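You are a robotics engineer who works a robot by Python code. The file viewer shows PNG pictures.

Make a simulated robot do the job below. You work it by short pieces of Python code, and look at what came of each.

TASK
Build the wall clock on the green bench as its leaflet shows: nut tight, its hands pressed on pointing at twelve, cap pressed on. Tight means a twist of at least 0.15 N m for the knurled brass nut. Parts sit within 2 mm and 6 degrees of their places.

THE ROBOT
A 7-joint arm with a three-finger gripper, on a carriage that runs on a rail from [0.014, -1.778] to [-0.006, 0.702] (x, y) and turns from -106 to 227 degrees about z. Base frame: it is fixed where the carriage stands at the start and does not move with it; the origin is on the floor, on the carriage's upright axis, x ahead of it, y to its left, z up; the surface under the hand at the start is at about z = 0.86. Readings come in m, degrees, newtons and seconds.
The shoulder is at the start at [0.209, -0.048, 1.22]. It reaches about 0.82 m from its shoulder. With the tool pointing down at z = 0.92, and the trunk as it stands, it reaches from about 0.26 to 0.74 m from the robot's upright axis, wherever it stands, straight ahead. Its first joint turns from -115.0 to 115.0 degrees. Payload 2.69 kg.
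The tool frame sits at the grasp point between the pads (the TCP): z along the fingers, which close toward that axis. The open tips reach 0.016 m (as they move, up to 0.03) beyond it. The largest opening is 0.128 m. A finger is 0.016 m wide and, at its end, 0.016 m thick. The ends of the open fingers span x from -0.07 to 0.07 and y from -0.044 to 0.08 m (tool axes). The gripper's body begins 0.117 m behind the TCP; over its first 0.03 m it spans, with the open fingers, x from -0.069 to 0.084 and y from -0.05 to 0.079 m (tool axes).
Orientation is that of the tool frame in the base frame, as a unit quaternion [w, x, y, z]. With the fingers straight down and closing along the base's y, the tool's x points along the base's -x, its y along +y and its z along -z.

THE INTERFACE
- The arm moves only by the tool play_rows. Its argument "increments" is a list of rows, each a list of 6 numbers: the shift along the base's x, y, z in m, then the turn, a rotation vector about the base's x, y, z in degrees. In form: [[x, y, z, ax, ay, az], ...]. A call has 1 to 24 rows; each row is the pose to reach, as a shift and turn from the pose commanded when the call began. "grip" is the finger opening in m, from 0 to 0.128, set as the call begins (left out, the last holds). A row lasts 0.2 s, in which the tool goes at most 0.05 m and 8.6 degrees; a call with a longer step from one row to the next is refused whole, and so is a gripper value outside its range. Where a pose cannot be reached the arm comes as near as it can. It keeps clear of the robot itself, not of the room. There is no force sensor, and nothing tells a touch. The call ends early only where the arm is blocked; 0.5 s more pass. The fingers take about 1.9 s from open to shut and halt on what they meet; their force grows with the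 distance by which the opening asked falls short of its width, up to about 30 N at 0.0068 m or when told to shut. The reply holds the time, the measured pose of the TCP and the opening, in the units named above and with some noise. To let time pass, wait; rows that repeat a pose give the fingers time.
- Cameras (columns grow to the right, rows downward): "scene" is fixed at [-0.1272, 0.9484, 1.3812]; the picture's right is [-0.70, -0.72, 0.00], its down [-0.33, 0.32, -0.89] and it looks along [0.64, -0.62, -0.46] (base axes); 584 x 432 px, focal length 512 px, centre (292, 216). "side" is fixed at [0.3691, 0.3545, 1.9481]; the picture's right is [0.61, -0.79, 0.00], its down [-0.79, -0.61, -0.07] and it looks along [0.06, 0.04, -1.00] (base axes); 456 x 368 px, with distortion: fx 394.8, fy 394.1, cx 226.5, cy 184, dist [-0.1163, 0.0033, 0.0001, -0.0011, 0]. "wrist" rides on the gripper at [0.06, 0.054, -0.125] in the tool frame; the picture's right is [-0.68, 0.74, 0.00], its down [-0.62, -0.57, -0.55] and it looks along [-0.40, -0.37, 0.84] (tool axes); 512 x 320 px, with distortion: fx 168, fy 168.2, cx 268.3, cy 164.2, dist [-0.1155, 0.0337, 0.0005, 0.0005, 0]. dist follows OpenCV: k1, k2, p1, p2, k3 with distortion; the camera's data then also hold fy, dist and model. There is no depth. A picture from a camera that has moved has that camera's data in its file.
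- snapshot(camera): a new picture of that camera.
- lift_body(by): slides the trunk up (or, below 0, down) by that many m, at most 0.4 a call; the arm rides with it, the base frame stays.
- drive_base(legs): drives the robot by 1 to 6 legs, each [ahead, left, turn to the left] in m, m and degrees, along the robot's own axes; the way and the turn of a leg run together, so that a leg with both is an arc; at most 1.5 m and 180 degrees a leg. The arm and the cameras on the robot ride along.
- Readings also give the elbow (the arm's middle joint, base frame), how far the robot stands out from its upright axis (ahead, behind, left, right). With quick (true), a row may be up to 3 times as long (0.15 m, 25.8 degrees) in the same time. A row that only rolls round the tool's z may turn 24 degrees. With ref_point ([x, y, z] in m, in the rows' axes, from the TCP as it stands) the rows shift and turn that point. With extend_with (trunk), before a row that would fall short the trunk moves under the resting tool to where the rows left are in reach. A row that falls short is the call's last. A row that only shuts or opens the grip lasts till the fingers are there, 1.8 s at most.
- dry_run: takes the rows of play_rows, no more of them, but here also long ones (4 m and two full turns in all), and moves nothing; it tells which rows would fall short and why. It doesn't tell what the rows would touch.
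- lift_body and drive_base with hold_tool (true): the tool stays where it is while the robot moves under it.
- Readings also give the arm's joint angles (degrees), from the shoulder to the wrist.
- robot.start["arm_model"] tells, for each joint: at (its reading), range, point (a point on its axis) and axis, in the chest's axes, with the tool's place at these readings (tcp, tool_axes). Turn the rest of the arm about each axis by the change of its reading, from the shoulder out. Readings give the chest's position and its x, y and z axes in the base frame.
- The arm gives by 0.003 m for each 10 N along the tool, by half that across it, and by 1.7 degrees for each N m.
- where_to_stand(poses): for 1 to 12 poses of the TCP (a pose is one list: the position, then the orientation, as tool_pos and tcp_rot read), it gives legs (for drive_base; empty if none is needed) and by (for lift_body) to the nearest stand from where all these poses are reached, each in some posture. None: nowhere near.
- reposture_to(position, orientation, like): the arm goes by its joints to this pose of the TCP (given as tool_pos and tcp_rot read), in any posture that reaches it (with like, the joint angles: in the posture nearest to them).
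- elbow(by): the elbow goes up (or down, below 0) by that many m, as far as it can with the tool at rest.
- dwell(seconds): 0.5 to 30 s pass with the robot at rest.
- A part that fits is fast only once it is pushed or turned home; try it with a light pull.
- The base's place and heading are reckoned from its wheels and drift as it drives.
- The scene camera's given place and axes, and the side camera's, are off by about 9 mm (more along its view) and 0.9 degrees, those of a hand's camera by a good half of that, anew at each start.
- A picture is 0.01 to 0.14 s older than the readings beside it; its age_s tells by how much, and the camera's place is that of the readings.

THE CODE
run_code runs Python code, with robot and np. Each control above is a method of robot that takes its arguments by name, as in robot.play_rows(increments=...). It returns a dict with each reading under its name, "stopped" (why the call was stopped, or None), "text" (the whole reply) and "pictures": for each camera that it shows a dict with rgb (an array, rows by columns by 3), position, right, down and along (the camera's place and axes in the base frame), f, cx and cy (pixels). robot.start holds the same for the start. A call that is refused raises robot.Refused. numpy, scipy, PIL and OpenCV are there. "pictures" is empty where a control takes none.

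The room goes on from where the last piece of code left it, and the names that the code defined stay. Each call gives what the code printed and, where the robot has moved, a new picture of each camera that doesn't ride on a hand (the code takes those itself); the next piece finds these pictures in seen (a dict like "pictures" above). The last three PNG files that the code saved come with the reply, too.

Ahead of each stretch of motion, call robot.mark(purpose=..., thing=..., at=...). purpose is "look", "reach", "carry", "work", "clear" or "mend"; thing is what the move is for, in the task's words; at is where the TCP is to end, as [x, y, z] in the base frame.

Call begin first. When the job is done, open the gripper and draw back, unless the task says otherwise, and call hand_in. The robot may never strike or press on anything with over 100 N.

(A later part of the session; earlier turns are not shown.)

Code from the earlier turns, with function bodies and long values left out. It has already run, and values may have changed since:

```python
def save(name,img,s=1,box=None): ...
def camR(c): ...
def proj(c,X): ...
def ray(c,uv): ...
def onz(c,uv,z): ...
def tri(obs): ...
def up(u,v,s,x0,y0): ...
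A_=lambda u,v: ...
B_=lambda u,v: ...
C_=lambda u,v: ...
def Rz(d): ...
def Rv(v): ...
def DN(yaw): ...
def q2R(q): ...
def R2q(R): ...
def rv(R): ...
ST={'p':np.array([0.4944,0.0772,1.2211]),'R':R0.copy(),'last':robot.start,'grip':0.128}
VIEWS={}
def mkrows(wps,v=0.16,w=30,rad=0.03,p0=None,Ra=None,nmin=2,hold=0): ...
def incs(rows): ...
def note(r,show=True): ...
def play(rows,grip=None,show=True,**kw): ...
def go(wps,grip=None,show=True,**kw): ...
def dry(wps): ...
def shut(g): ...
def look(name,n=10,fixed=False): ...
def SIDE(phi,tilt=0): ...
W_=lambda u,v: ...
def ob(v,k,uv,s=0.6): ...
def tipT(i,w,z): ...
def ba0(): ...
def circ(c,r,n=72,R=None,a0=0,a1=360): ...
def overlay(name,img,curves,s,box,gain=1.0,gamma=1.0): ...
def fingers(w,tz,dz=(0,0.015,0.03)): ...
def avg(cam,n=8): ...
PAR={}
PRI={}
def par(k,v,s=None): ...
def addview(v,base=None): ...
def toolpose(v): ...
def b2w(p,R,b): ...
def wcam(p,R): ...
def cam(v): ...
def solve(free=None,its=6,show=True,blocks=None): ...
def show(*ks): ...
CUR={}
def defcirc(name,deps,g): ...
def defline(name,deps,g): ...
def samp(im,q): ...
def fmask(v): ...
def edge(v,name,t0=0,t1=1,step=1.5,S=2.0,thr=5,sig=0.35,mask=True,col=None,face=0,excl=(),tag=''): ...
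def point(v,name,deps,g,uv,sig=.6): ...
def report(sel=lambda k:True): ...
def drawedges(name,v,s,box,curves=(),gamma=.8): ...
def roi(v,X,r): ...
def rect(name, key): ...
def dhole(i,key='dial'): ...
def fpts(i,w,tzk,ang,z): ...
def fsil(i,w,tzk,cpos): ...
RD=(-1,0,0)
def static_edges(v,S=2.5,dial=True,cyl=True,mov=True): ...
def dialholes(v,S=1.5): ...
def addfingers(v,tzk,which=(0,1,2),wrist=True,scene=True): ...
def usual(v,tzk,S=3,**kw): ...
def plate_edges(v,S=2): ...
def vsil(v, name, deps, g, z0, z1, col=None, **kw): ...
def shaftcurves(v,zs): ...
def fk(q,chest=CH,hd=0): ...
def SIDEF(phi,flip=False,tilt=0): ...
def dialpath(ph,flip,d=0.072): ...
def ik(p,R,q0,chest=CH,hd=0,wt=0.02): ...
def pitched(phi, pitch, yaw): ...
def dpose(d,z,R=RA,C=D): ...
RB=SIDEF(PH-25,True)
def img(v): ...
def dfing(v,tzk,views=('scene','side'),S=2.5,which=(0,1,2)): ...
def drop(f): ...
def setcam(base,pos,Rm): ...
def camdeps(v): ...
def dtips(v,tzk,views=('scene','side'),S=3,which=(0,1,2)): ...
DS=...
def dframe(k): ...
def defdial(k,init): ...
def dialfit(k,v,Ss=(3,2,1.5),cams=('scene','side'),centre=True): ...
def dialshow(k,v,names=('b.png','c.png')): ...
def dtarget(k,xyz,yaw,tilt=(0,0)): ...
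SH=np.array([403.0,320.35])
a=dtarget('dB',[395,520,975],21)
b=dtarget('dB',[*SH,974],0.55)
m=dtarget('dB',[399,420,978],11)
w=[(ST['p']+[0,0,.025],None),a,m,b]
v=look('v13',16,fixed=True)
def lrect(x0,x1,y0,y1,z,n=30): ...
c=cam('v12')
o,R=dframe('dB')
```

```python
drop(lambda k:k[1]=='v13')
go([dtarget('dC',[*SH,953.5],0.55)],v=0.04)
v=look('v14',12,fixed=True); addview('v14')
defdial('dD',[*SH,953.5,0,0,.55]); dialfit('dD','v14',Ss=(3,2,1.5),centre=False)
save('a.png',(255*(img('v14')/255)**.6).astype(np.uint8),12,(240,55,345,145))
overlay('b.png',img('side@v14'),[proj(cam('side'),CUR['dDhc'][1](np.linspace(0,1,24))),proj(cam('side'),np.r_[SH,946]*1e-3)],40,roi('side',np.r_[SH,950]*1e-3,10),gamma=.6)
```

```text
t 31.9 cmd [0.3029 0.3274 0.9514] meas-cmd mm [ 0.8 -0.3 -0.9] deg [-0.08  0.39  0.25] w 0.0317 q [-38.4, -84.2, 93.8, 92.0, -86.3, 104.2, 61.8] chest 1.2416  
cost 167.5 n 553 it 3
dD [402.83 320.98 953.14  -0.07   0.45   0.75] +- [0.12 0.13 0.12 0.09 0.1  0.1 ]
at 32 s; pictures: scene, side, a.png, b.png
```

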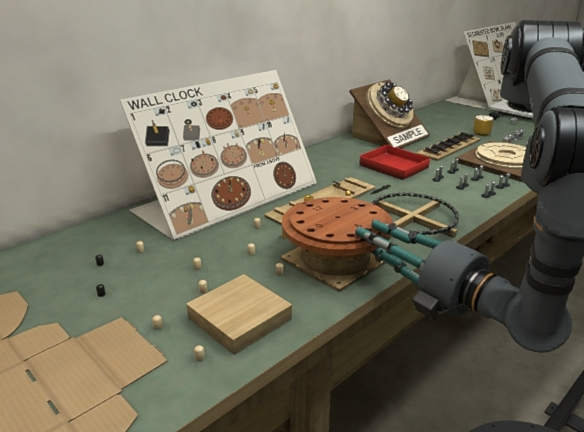

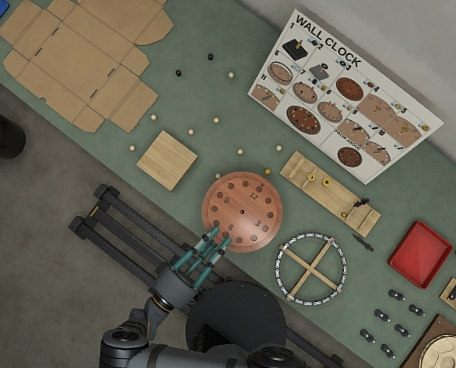

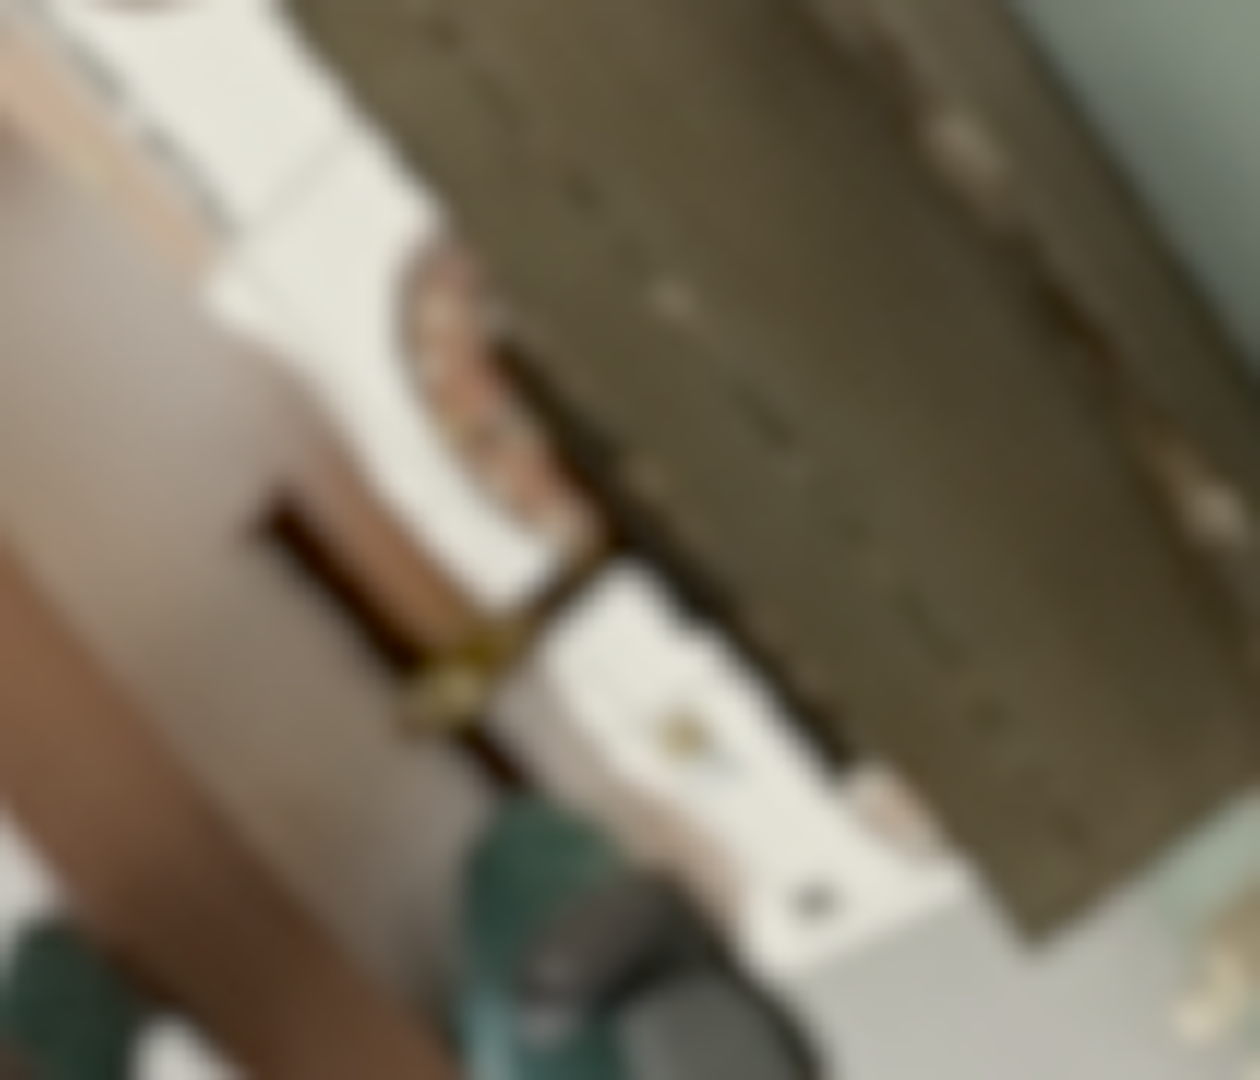

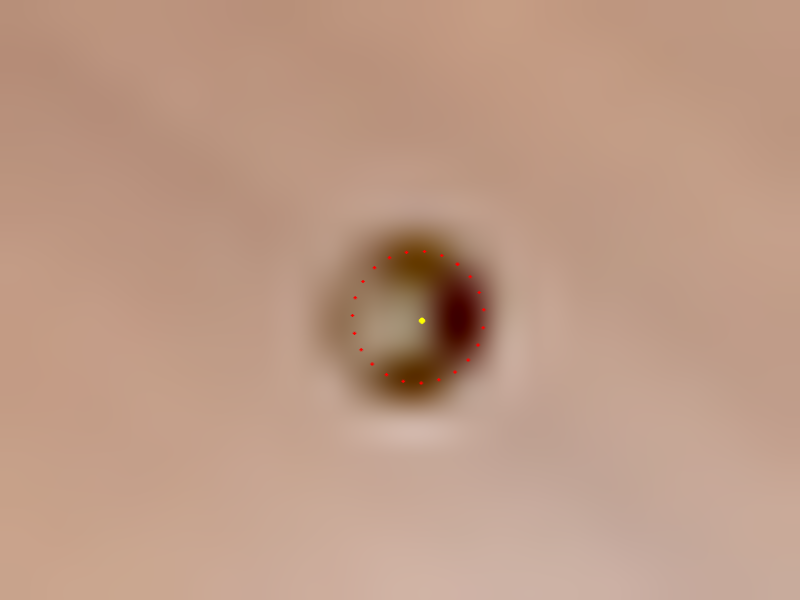

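```python
t=dtarget('dD',[402.95,320.45,941.5],0.6,(0,0.1))
go([(t[0]+[0,0,.009],t[1]),t],v=0.015,rad=0.002)
v=look('v15',12,fixed=True); addview('v15')
defdial('dE',[*SH,941.5,0,0,.55]); dialfit('dE','v15',Ss=(3,2,1.5),centre=False)
save('a.png',(255*(img('v15')/255)**.6).astype(np.uint8),12,(240,55,345,145))
drawedges('b.png','scene@v15',12,roi('scene',PAR['dE'][:3]*1e-3,40),['dEhc'])
```

```text
t 33.5 cmd [0.303  0.3272 0.9391] meas-cmd mm [ 0.6  0.3 -0.4] deg [-0.01  0.1   0.23] w 0.0317 q [-39.5, -83.0, 96.6, 89.4, -86.6, 104.7, 61.8] chest 1.2416  
cost 164.0 n 556 it 3
dE [403.87 320.4  942.43  -0.08  -0.23   0.71] +- [0.12 0.13 0.12 0.09 0.1  0.1 ]
at 34 s; pictures: scene, side, a.png, b.png
```

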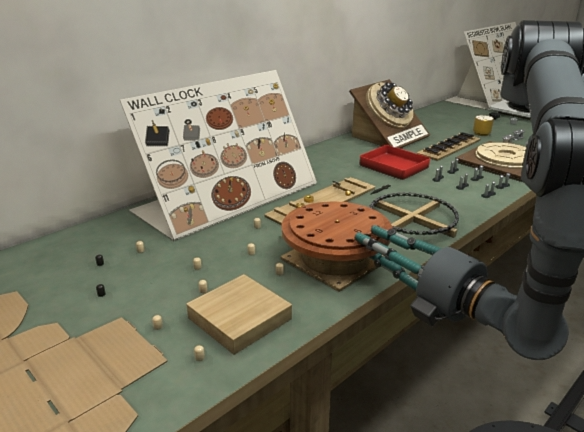

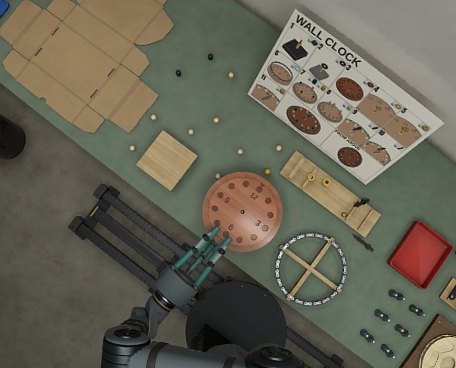

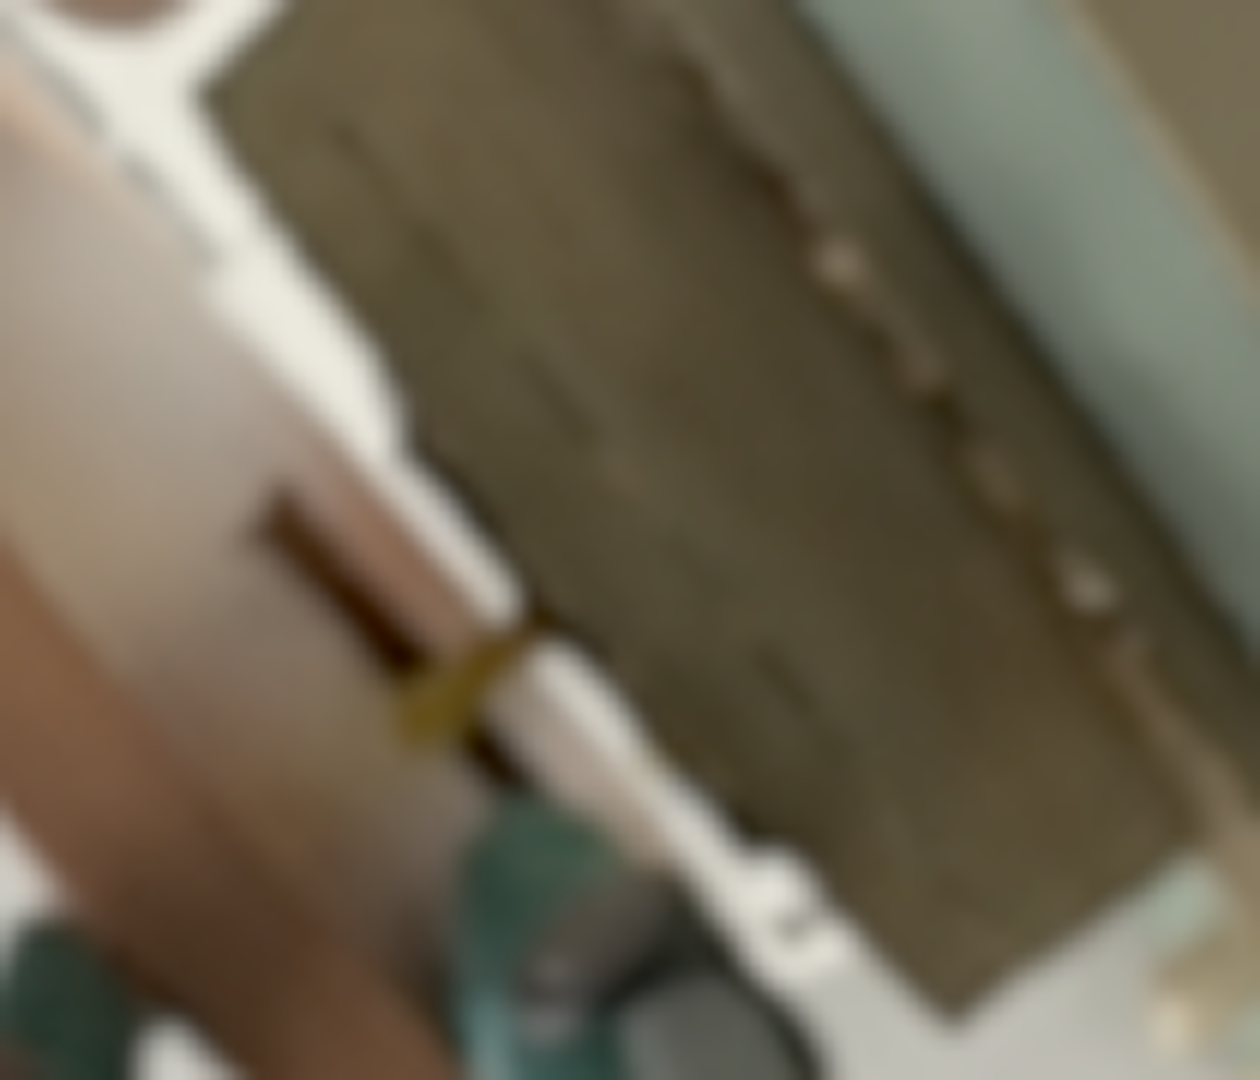

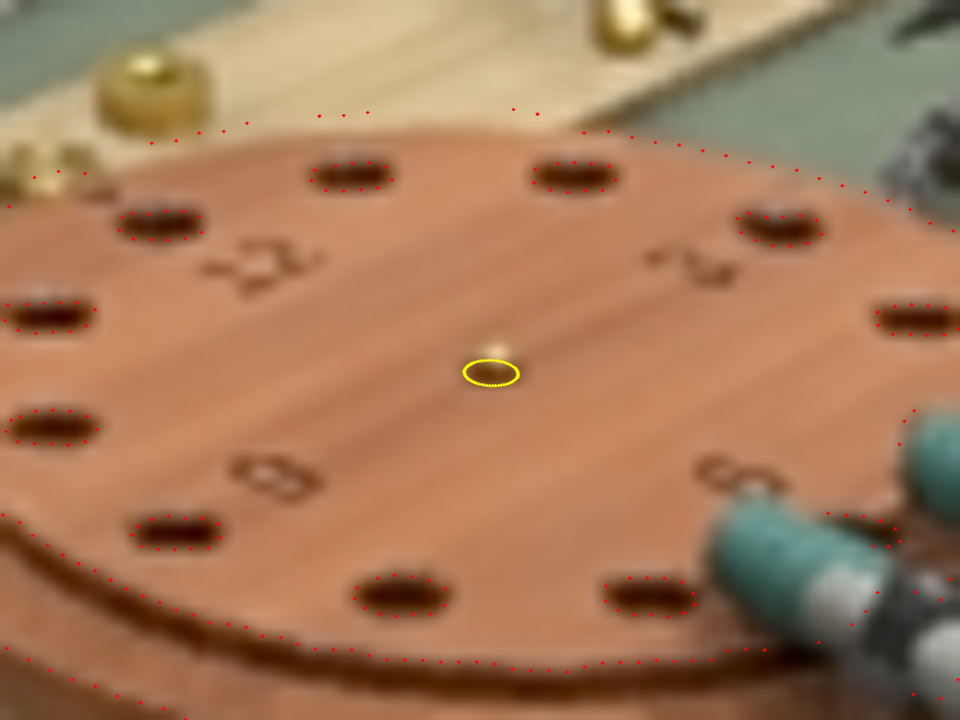

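```python
t=dtarget('dE',[403.1,320.4,936.5],0.6,(-0.08,-0.15))
go([(t[0]+[0,0,.005],t[1]),t],v=0.012,rad=0.002)
v=look('v16',8,fixed=True); addview('v16')
defdial('dF',[*SH,937,0,0,.55]); dialfit('dF','v16',Ss=(3,2,1.5),centre=False)
save('a.png',(255*(img('v16')/255)**.6).astype(np.uint8),12,(240,55,345,145))
```

```text
t 35.0 cmd [0.3023 0.3274 0.9333] meas-cmd mm [ 0.7 -0.6 -0.4] deg [-0.    0.02  0.34] w 0.0317 q [-40.1, -82.5, 97.8, 88.0, -86.5, 104.8, 61.7] chest 1.2416  
cost 160.0 n 554 it 2
dF [402.6  320.05 936.34   0.01  -0.12   0.79] +- [0.12 0.13 0.12 0.09 0.1  0.1 ]
at 35 s; pictures: scene, side, a.png
```

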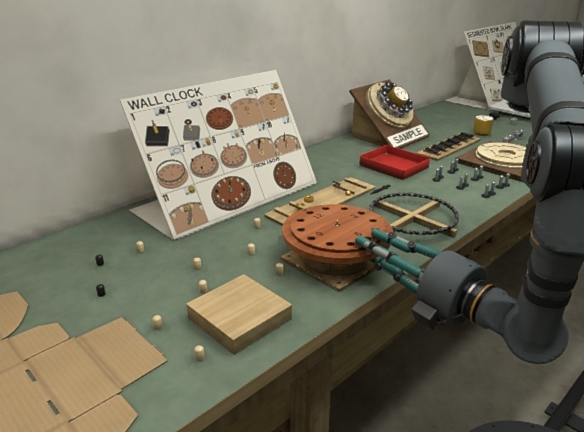

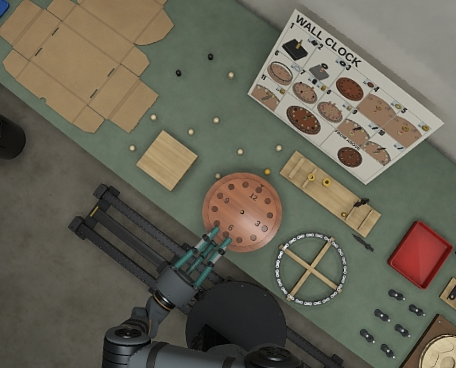

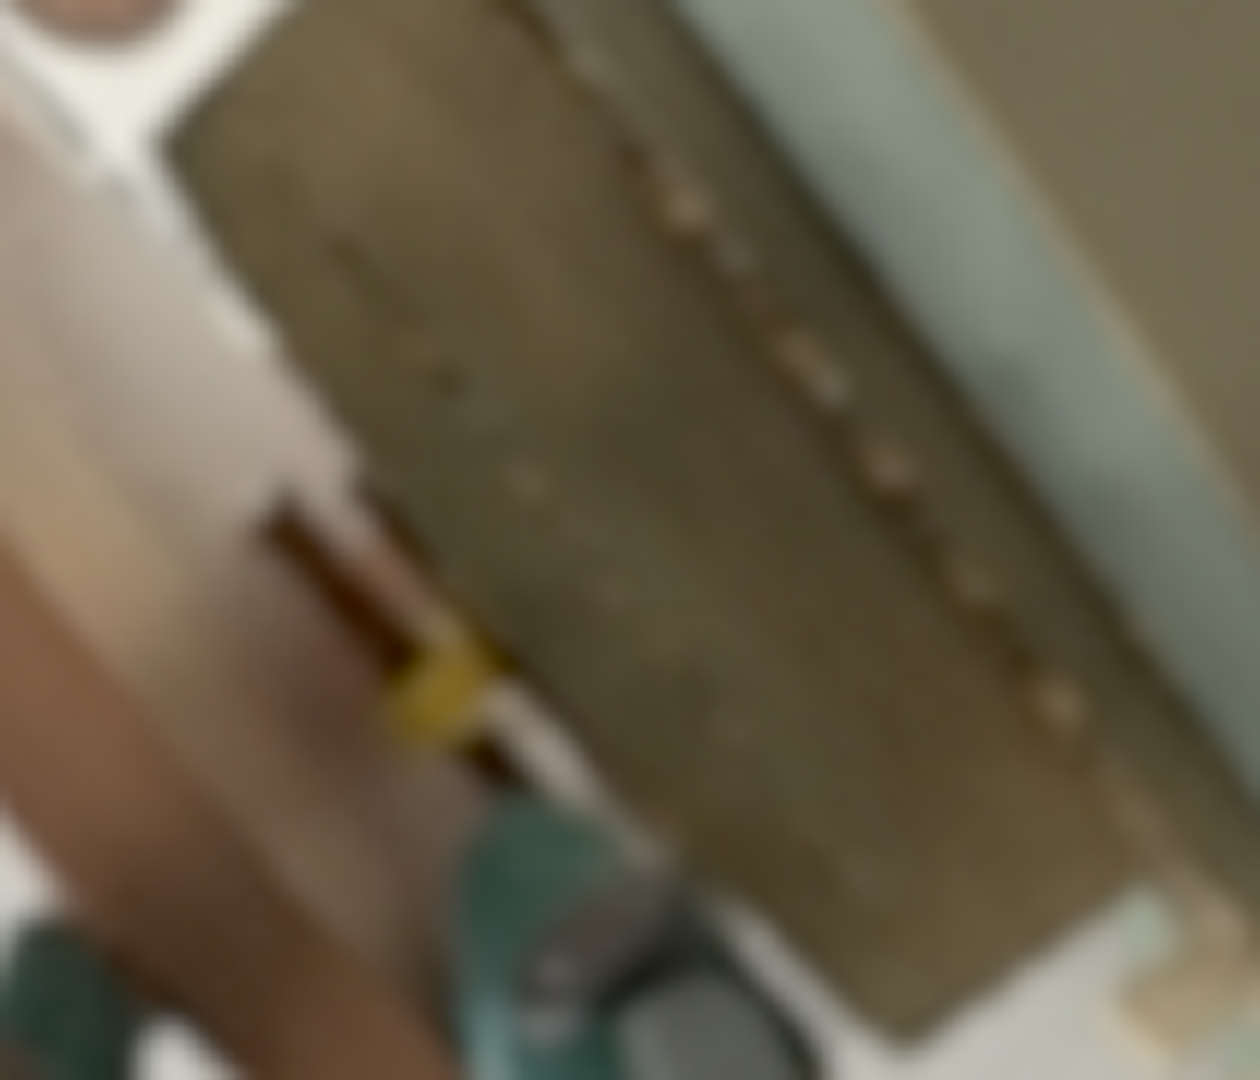

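```python
t=dtarget('dF',[402.9,320.3,920.3],0.6,(0,-0.05))
go([t],v=0.015)
v=look('v17',8,fixed=True); addview('v17')
defdial('dG',[*SH,920.5,0,0,.55]); dialfit('dG','v17',Ss=(3,2,1.5),centre=False)
save('a.png',(255*(img('v17')/255)**.6).astype(np.uint8),6,(190,30,370,170)); dialshow('dG','v17')
```

```text
t 37.1 cmd [0.3026 0.328  0.9174] meas-cmd mm [-0.7 -1.1 -0.7] deg [ 0.18 -0.11 -0.09] w 0.0317 q [-42.0, -80.0, 101.3, 83.7, -86.9, 105.7, 60.7] chest 1.2416  
cost 162.4 n 565 it 2
dG [402.74 320.79 920.7   -0.01  -0.2    0.29] +- [0.12 0.13 0.13 0.09 0.1  0.1 ]
at 37 s; pictures: scene, side, a.png, b.png, c.png
```

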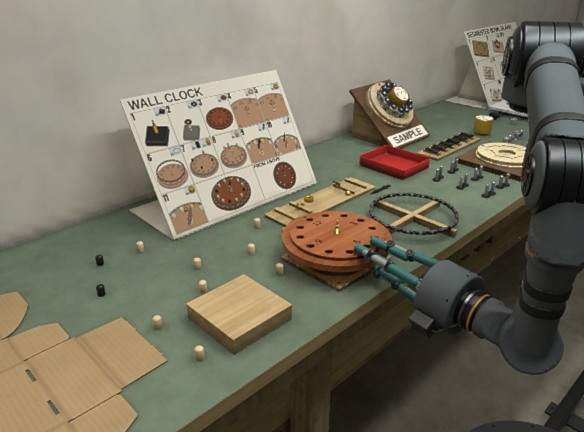

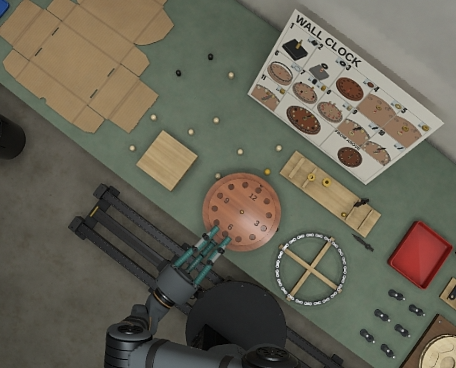

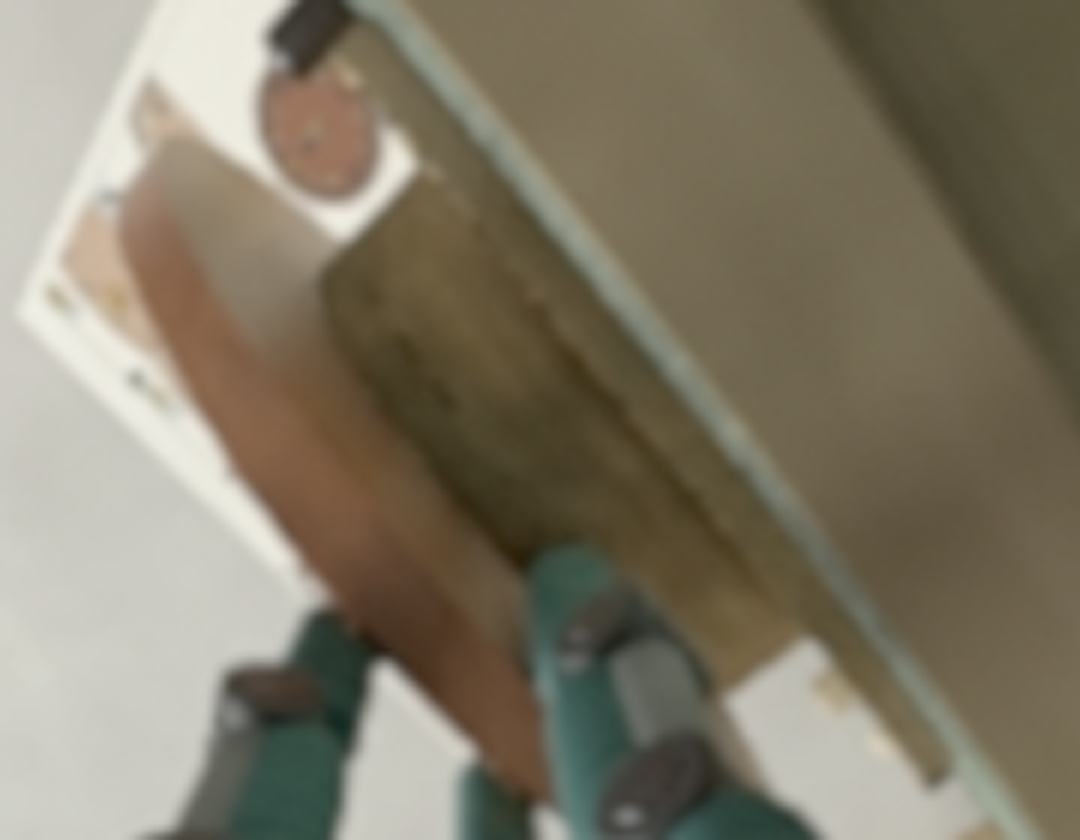

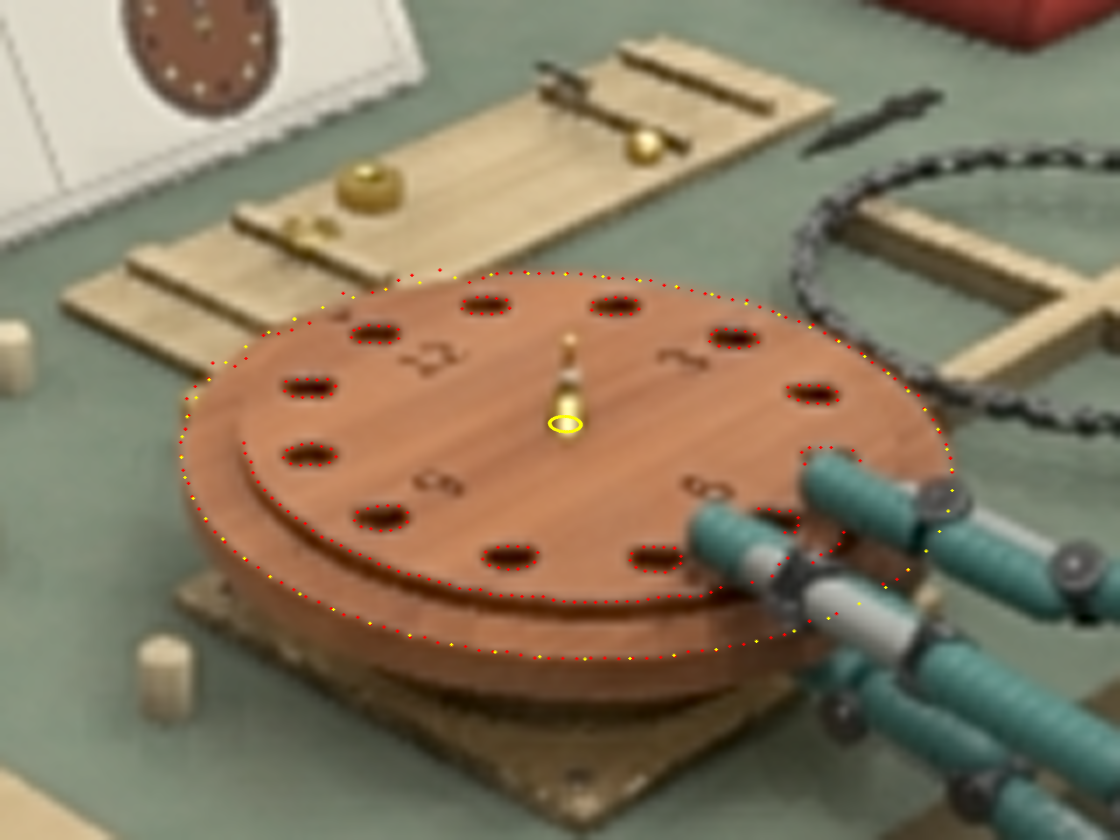

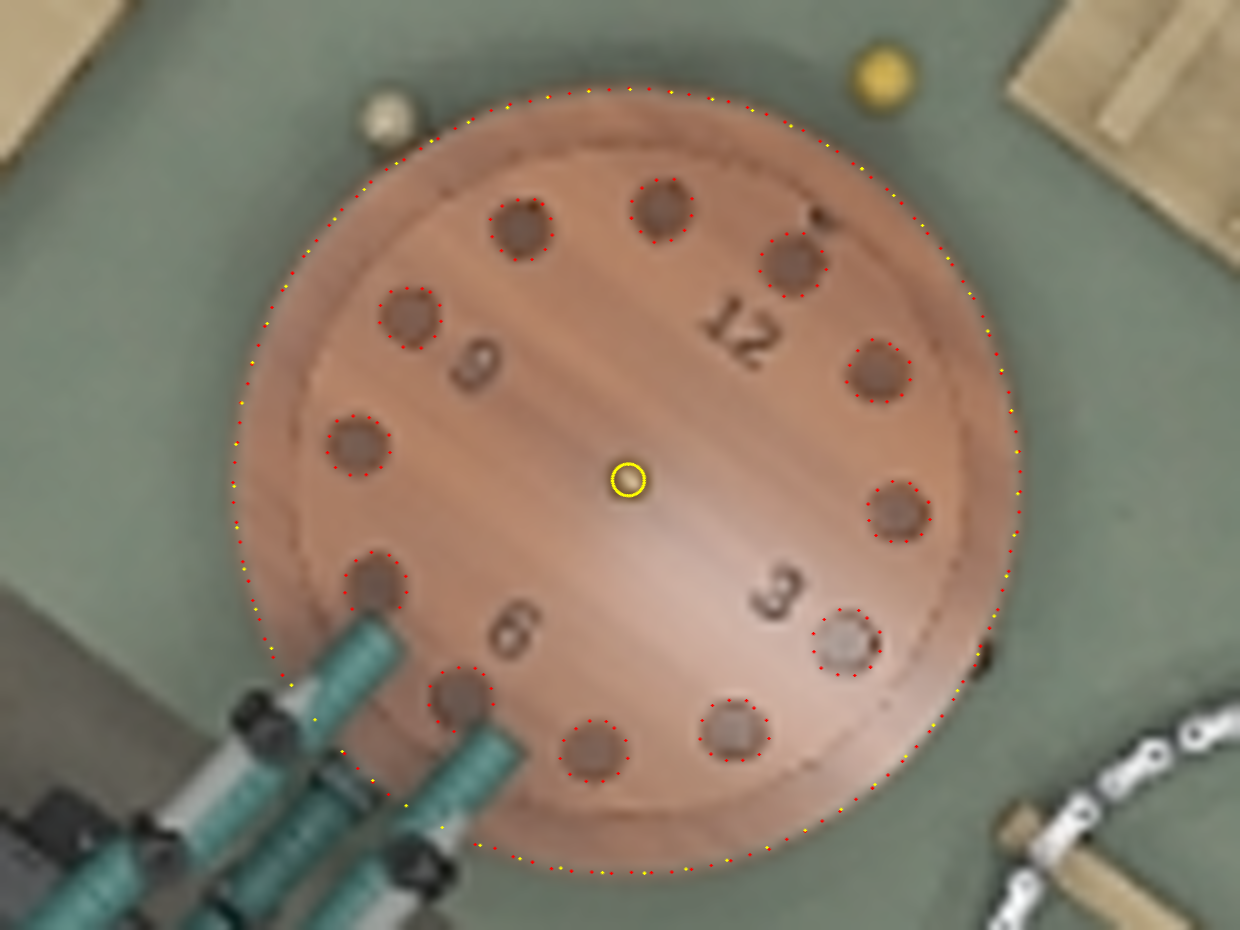

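```python
back=ST['p']-ST['R'][:,2]*0.047
robot.mark(purpose='clear',thing='dial',at=[float(x) for x in back+[0,0,.05]])
PHB=np.degrees(np.arctan2(ST['R'][1,2],ST['R'][0,2])); print(PHB)
rows=[(ST['p'],ST['R'])]*2+mkrows([(back,None),(back+[0,0,.055],pitched(PHB,84,PHB+90))],v=0.09,rad=0.01)
play(rows,grip=0.044)
v=look('v18',12,fixed=True); addview('v18')
defdial('dH',PAR['dG']); dialfit('dH','v18',Ss=(2,1.5),centre=False); dialshow('dH','v18')
show('bw','rib2','nut')
end=np.array([0.585,0.228,0.965]); st=ST['p'].copy(); w=[]
for s in np.linspace(0,1,6)[1:]:
    p=st*(1-s)+s*end; p[2]+=0.055*np.sin(np.pi*s)**.8
    w.append((p,pitched(PHB,84*(1-s),PHB+90+(120.5-PHB-90)*s)))
WB=w; print(dry(w+[([.597,.225,.9],None)]))
```

```text
-4.546700566597939
t 39.9 cmd [0.2557 0.3317 0.9724] meas-cmd mm [ 0.8 -1.8 -0.9] deg [0.08 0.37 0.35] w 0.0441 q [-39.2, -89.6, 84.3, 95.8, -78.0, 100.7, 59.0] chest 1.2415  
cost 161.5 n 593 it 3
dH [402.   320.83 919.85  -0.07   0.     0.31] +- [0.12 0.13 0.13 0.09 0.1  0.1 ]
bw [597.53 224.88 874.63  10.8 ] +- [0.31 0.25 0.74 0.09]
rib2 [593.33 226.71 874.52  33.01   3.59   0.44] +- [0.54 0.22 0.5  0.52 0.09 0.09]
nut [611.47 182.17 875.3   12.17 868.15] +- [0.46 0.35 0.79 0.23 0.65]
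every row is in reach
at 40 s; pictures: scene, side, b.png, c.png
```

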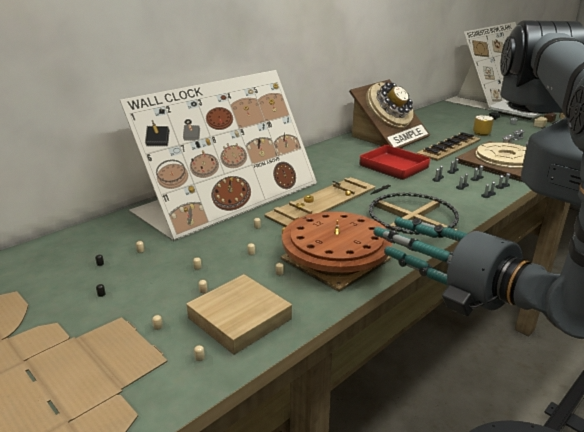

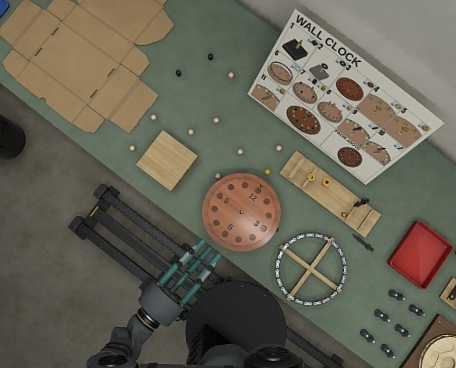

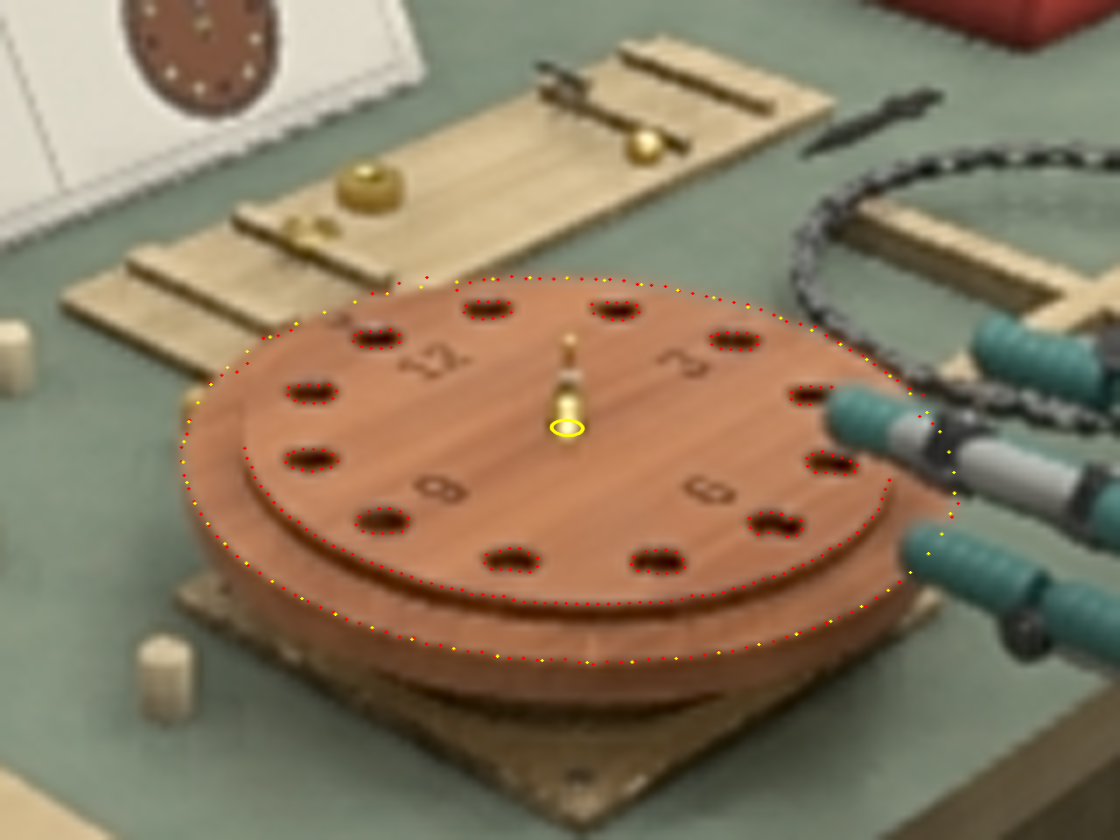

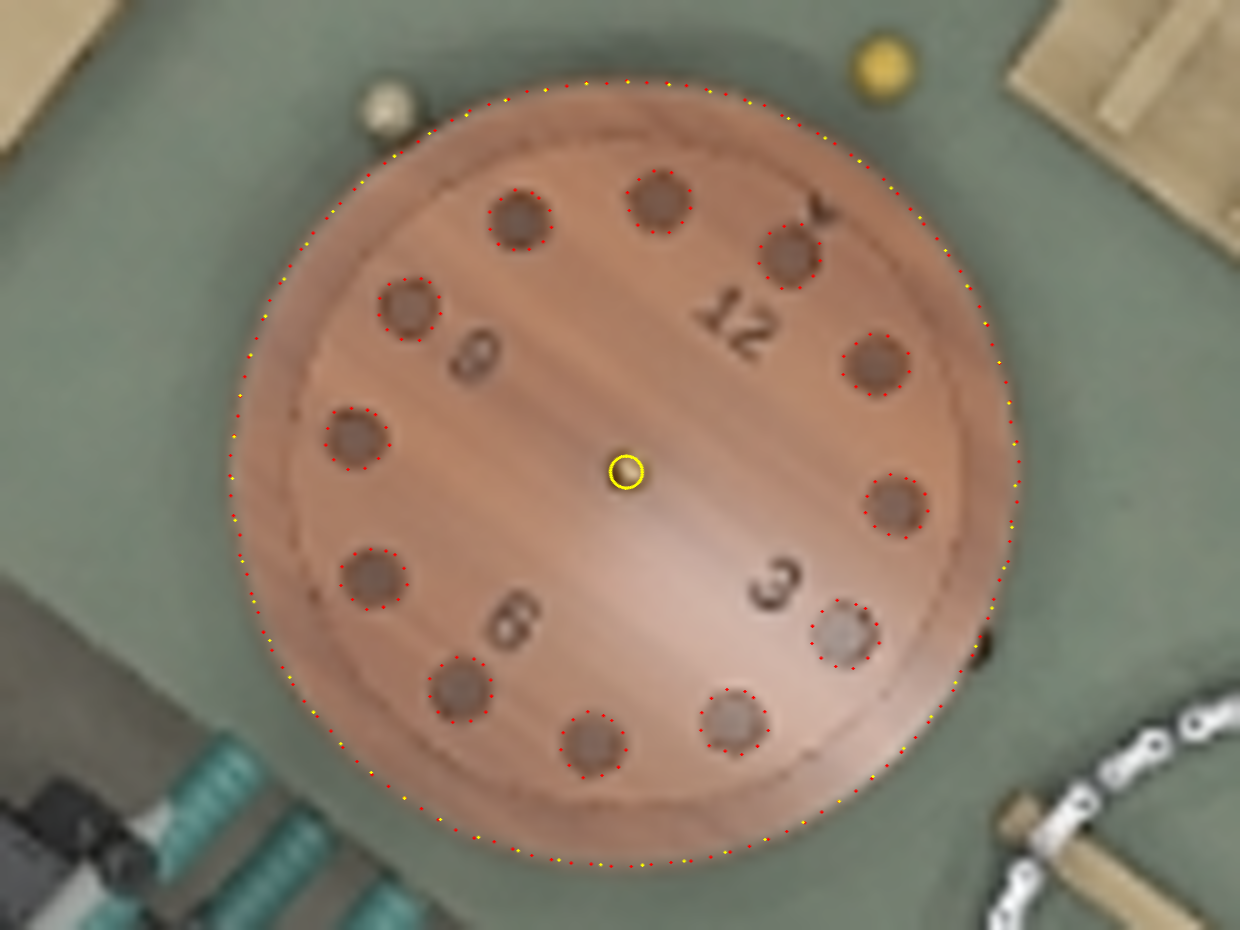

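```python
robot.mark(purpose='reach',thing='brass washer',at=[0.5975,0.2245,0.902])
w=WB[:-1]+[([0.590,0.226,0.965],DN(120.5)),([0.5975,0.2245,0.918],None)]
go(w,grip=0.031,v=0.18,w=36,rad=0.03)
v=look('v19',20,fixed=True); addview('v19')
def loose(v): PRI['dv_'+v]=(np.zeros(6),np.array([.8,.8,.6,.17,.17,.2]))
for k in VIEWS:
    if 'dv_'+k in PAR and k not in('v9','v10','v13'): loose(k)
usual('v19','tz27',dial=False,cyl=False,mov=False)
par('bwh',[4.5]); defcirc('bwh',['bw','bwh'],lambda:(*PAR['bw'][:3],PAR['bwh'][0]))
for rep in range(2):
    edge('v19','bw',col=(-.4,-.4,1),step=1,S=1.8,thr=2); edge('v19','nut',col=(-.3,-.3,1),step=1,S=1.5,thr=2,face=1)
    for rb in('rib1','rib2'): edge('v19',rb+'2',.05,.32,col=(-1,-1,-1),step=1,S=1.8,thr=3); edge('v19',rb+'0',.68,.95,col=(-1,-1,-1),step=1,S=1.8,thr=3)
    solve()
show('dv_v19','bw','rib2','nut','tray','he','tz27')
drawedges('a.png','v19',3,(0,0,512,320)); drawedges('b.png','v19',12,(215,90,325,175),['bw','rib20','rib22'])
```

```text
t 43.6 cmd [0.5975 0.2245 0.918 ] meas-cmd mm [ 0.2 -1.3  0. ] deg [-0.1   0.06  0.01] w 0.0307 q [-9.1, -18.3, 58.5, 84.4, -11.1, 43.2, -104.2] chest 1.2416  
cost 2613.9 n 12861 it 5
cost 2612.7 n 12856 it 5
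dv_v19 [ 0.85 -1.16 -0.81 -0.02 -0.   -0.23] +- [0.32 0.35 0.28 0.12 0.15 0.09]
bw [596.64 225.35 875.48  10.7 ] +- [0.31 0.31 0.53 0.07]
rib2 [593.16 227.14 874.68  33.16   3.61   0.38] +- [0.54 0.3  0.46 0.52 0.08 0.1 ]
nut [611.57 182.27 875.44  11.61 867.68] +- [0.35 0.33 0.61 0.15 0.57]
tray [593.64 152.31 866.86  40.04 150.     0.38] +- [0.32 0.34 0.42 0.05 0.16 0.07]
he [-3.47 -0.38 -8.61 -0.05  0.39  0.24] +- [0.21 0.2  0.44 0.06 0.06 0.04]
tz27 [29.15] +- [0.35]
at 44 s; pictures: scene, side, a.png, b.png
```

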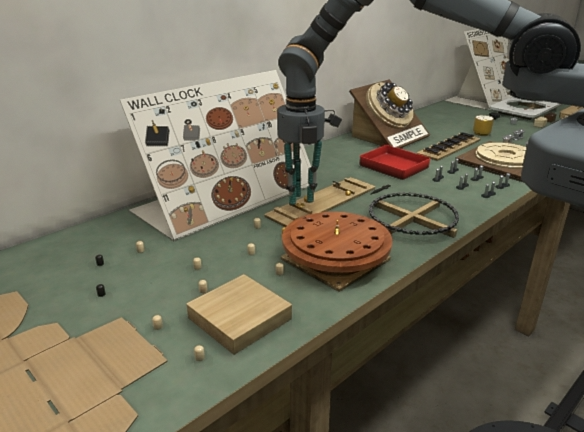

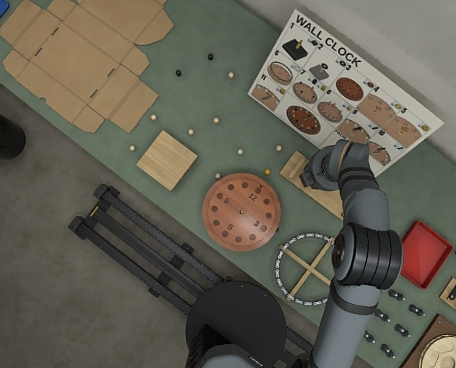

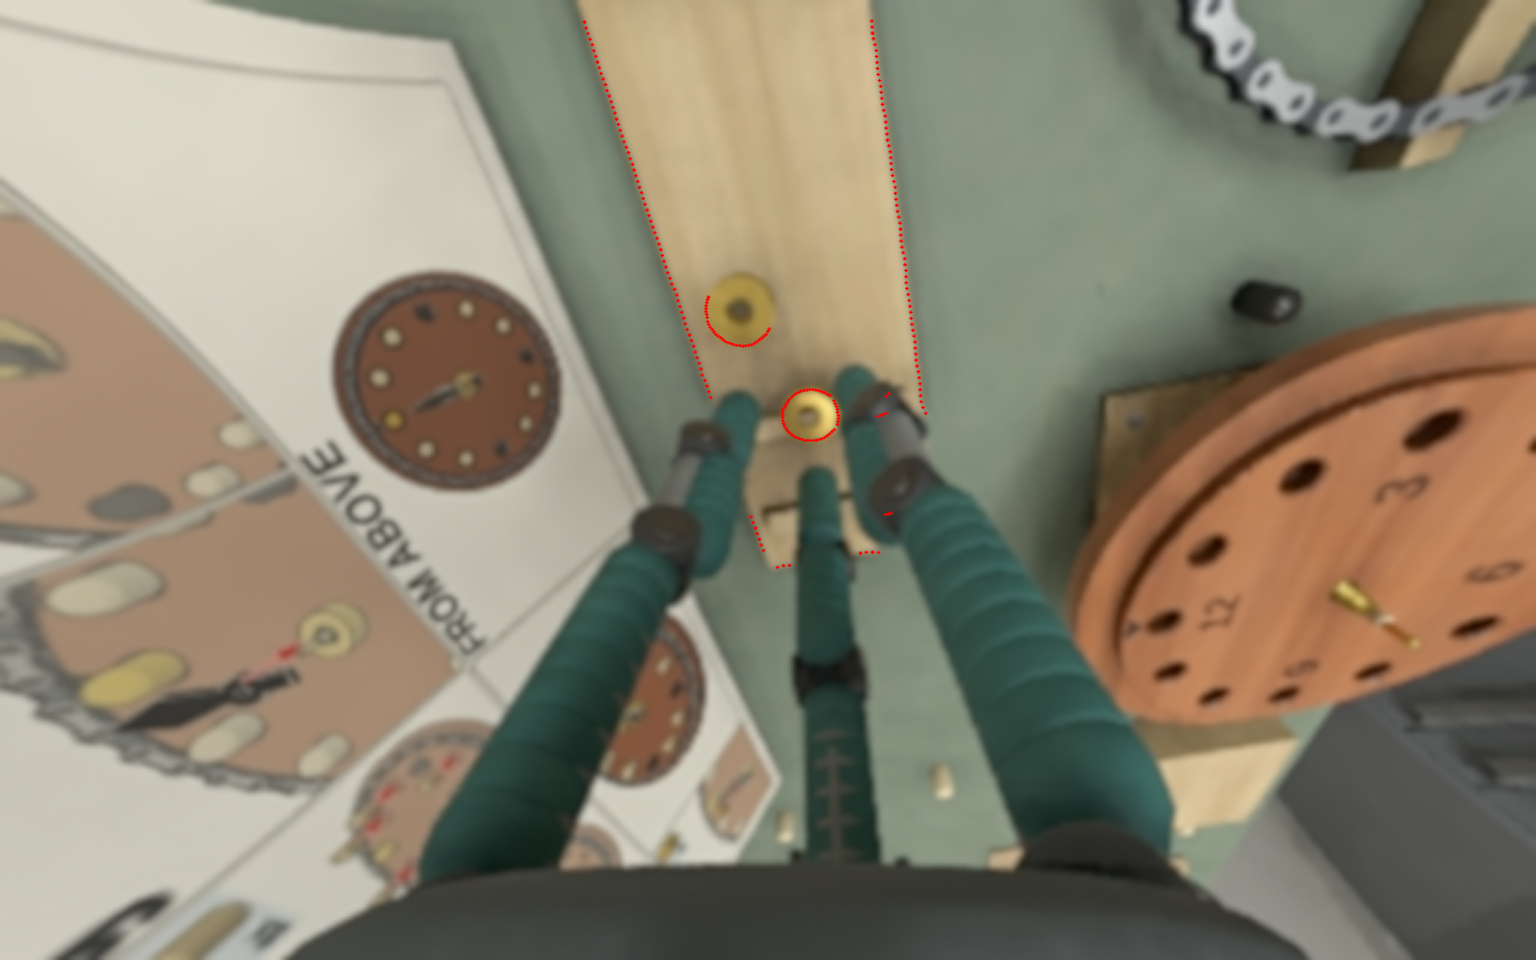

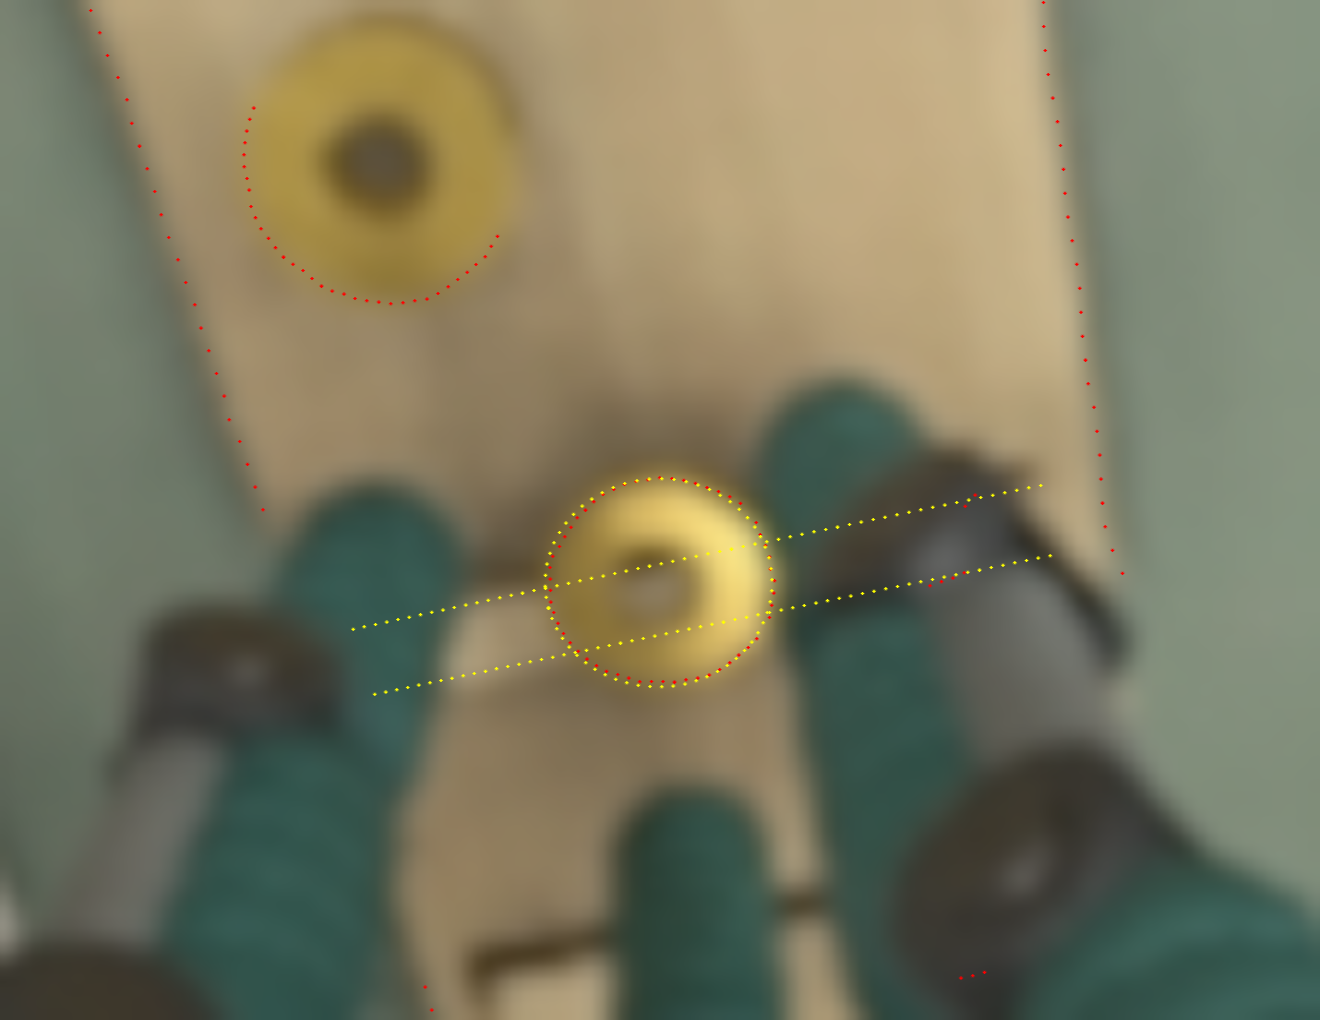

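```python
drop(lambda k:k[1]=='v19' and k[2].startswith('rib'))
go([([0.5961,0.2255,0.911],None),([0.5961,0.2255,0.9023],None)],v=0.03,rad=0.003)
v=look('v20',16,fixed=True); addview('v20'); loose('v20'); PAR['dv_v20']=PAR['dv_v19'].copy()
usual('v20','tz27',dial=False,cyl=False,mov=False)
def only(v,extra=()): solve(free=['dv_'+v,*extra],blocks=lambda k:v in k[1].replace('#t','').split('@'),show=False)
for rep in range(2):
    edge('v20','bw',col=(-.4,-.4,1),step=1,S=1.8,thr=2); edge('v20','nut',col=(-.3,-.3,1),step=1,S=1.5,thr=2,face=1); only('v20')
show('dv_v20'); p,R=toolpose('v20'); print(p+R@[0,0,.0293],PAR['bw'])
drawedges('b.png','v20',12,(215,90,325,175),['bw','rib20','rib22'])
```

```text
t 44.9 cmd [0.5961 0.2255 0.9023] meas-cmd mm [ 0.7 -0.3  0. ] deg [ 0.    0.   -0.09] w 0.0307 q [-9.3, -18.4, 60.7, 83.9, -10.6, 41.1, -103.3] chest 1.2416  
dv_v20 [ 1.12  0.54  0.47  0.02  0.01 -0.14] +- [0.12 0.12 0.15 0.1  0.15 0.06]
[0.5972 0.226  0.8735] [596.64   225.3548 875.4799  10.6999]
at 45 s; pictures: scene, side, b.png
```

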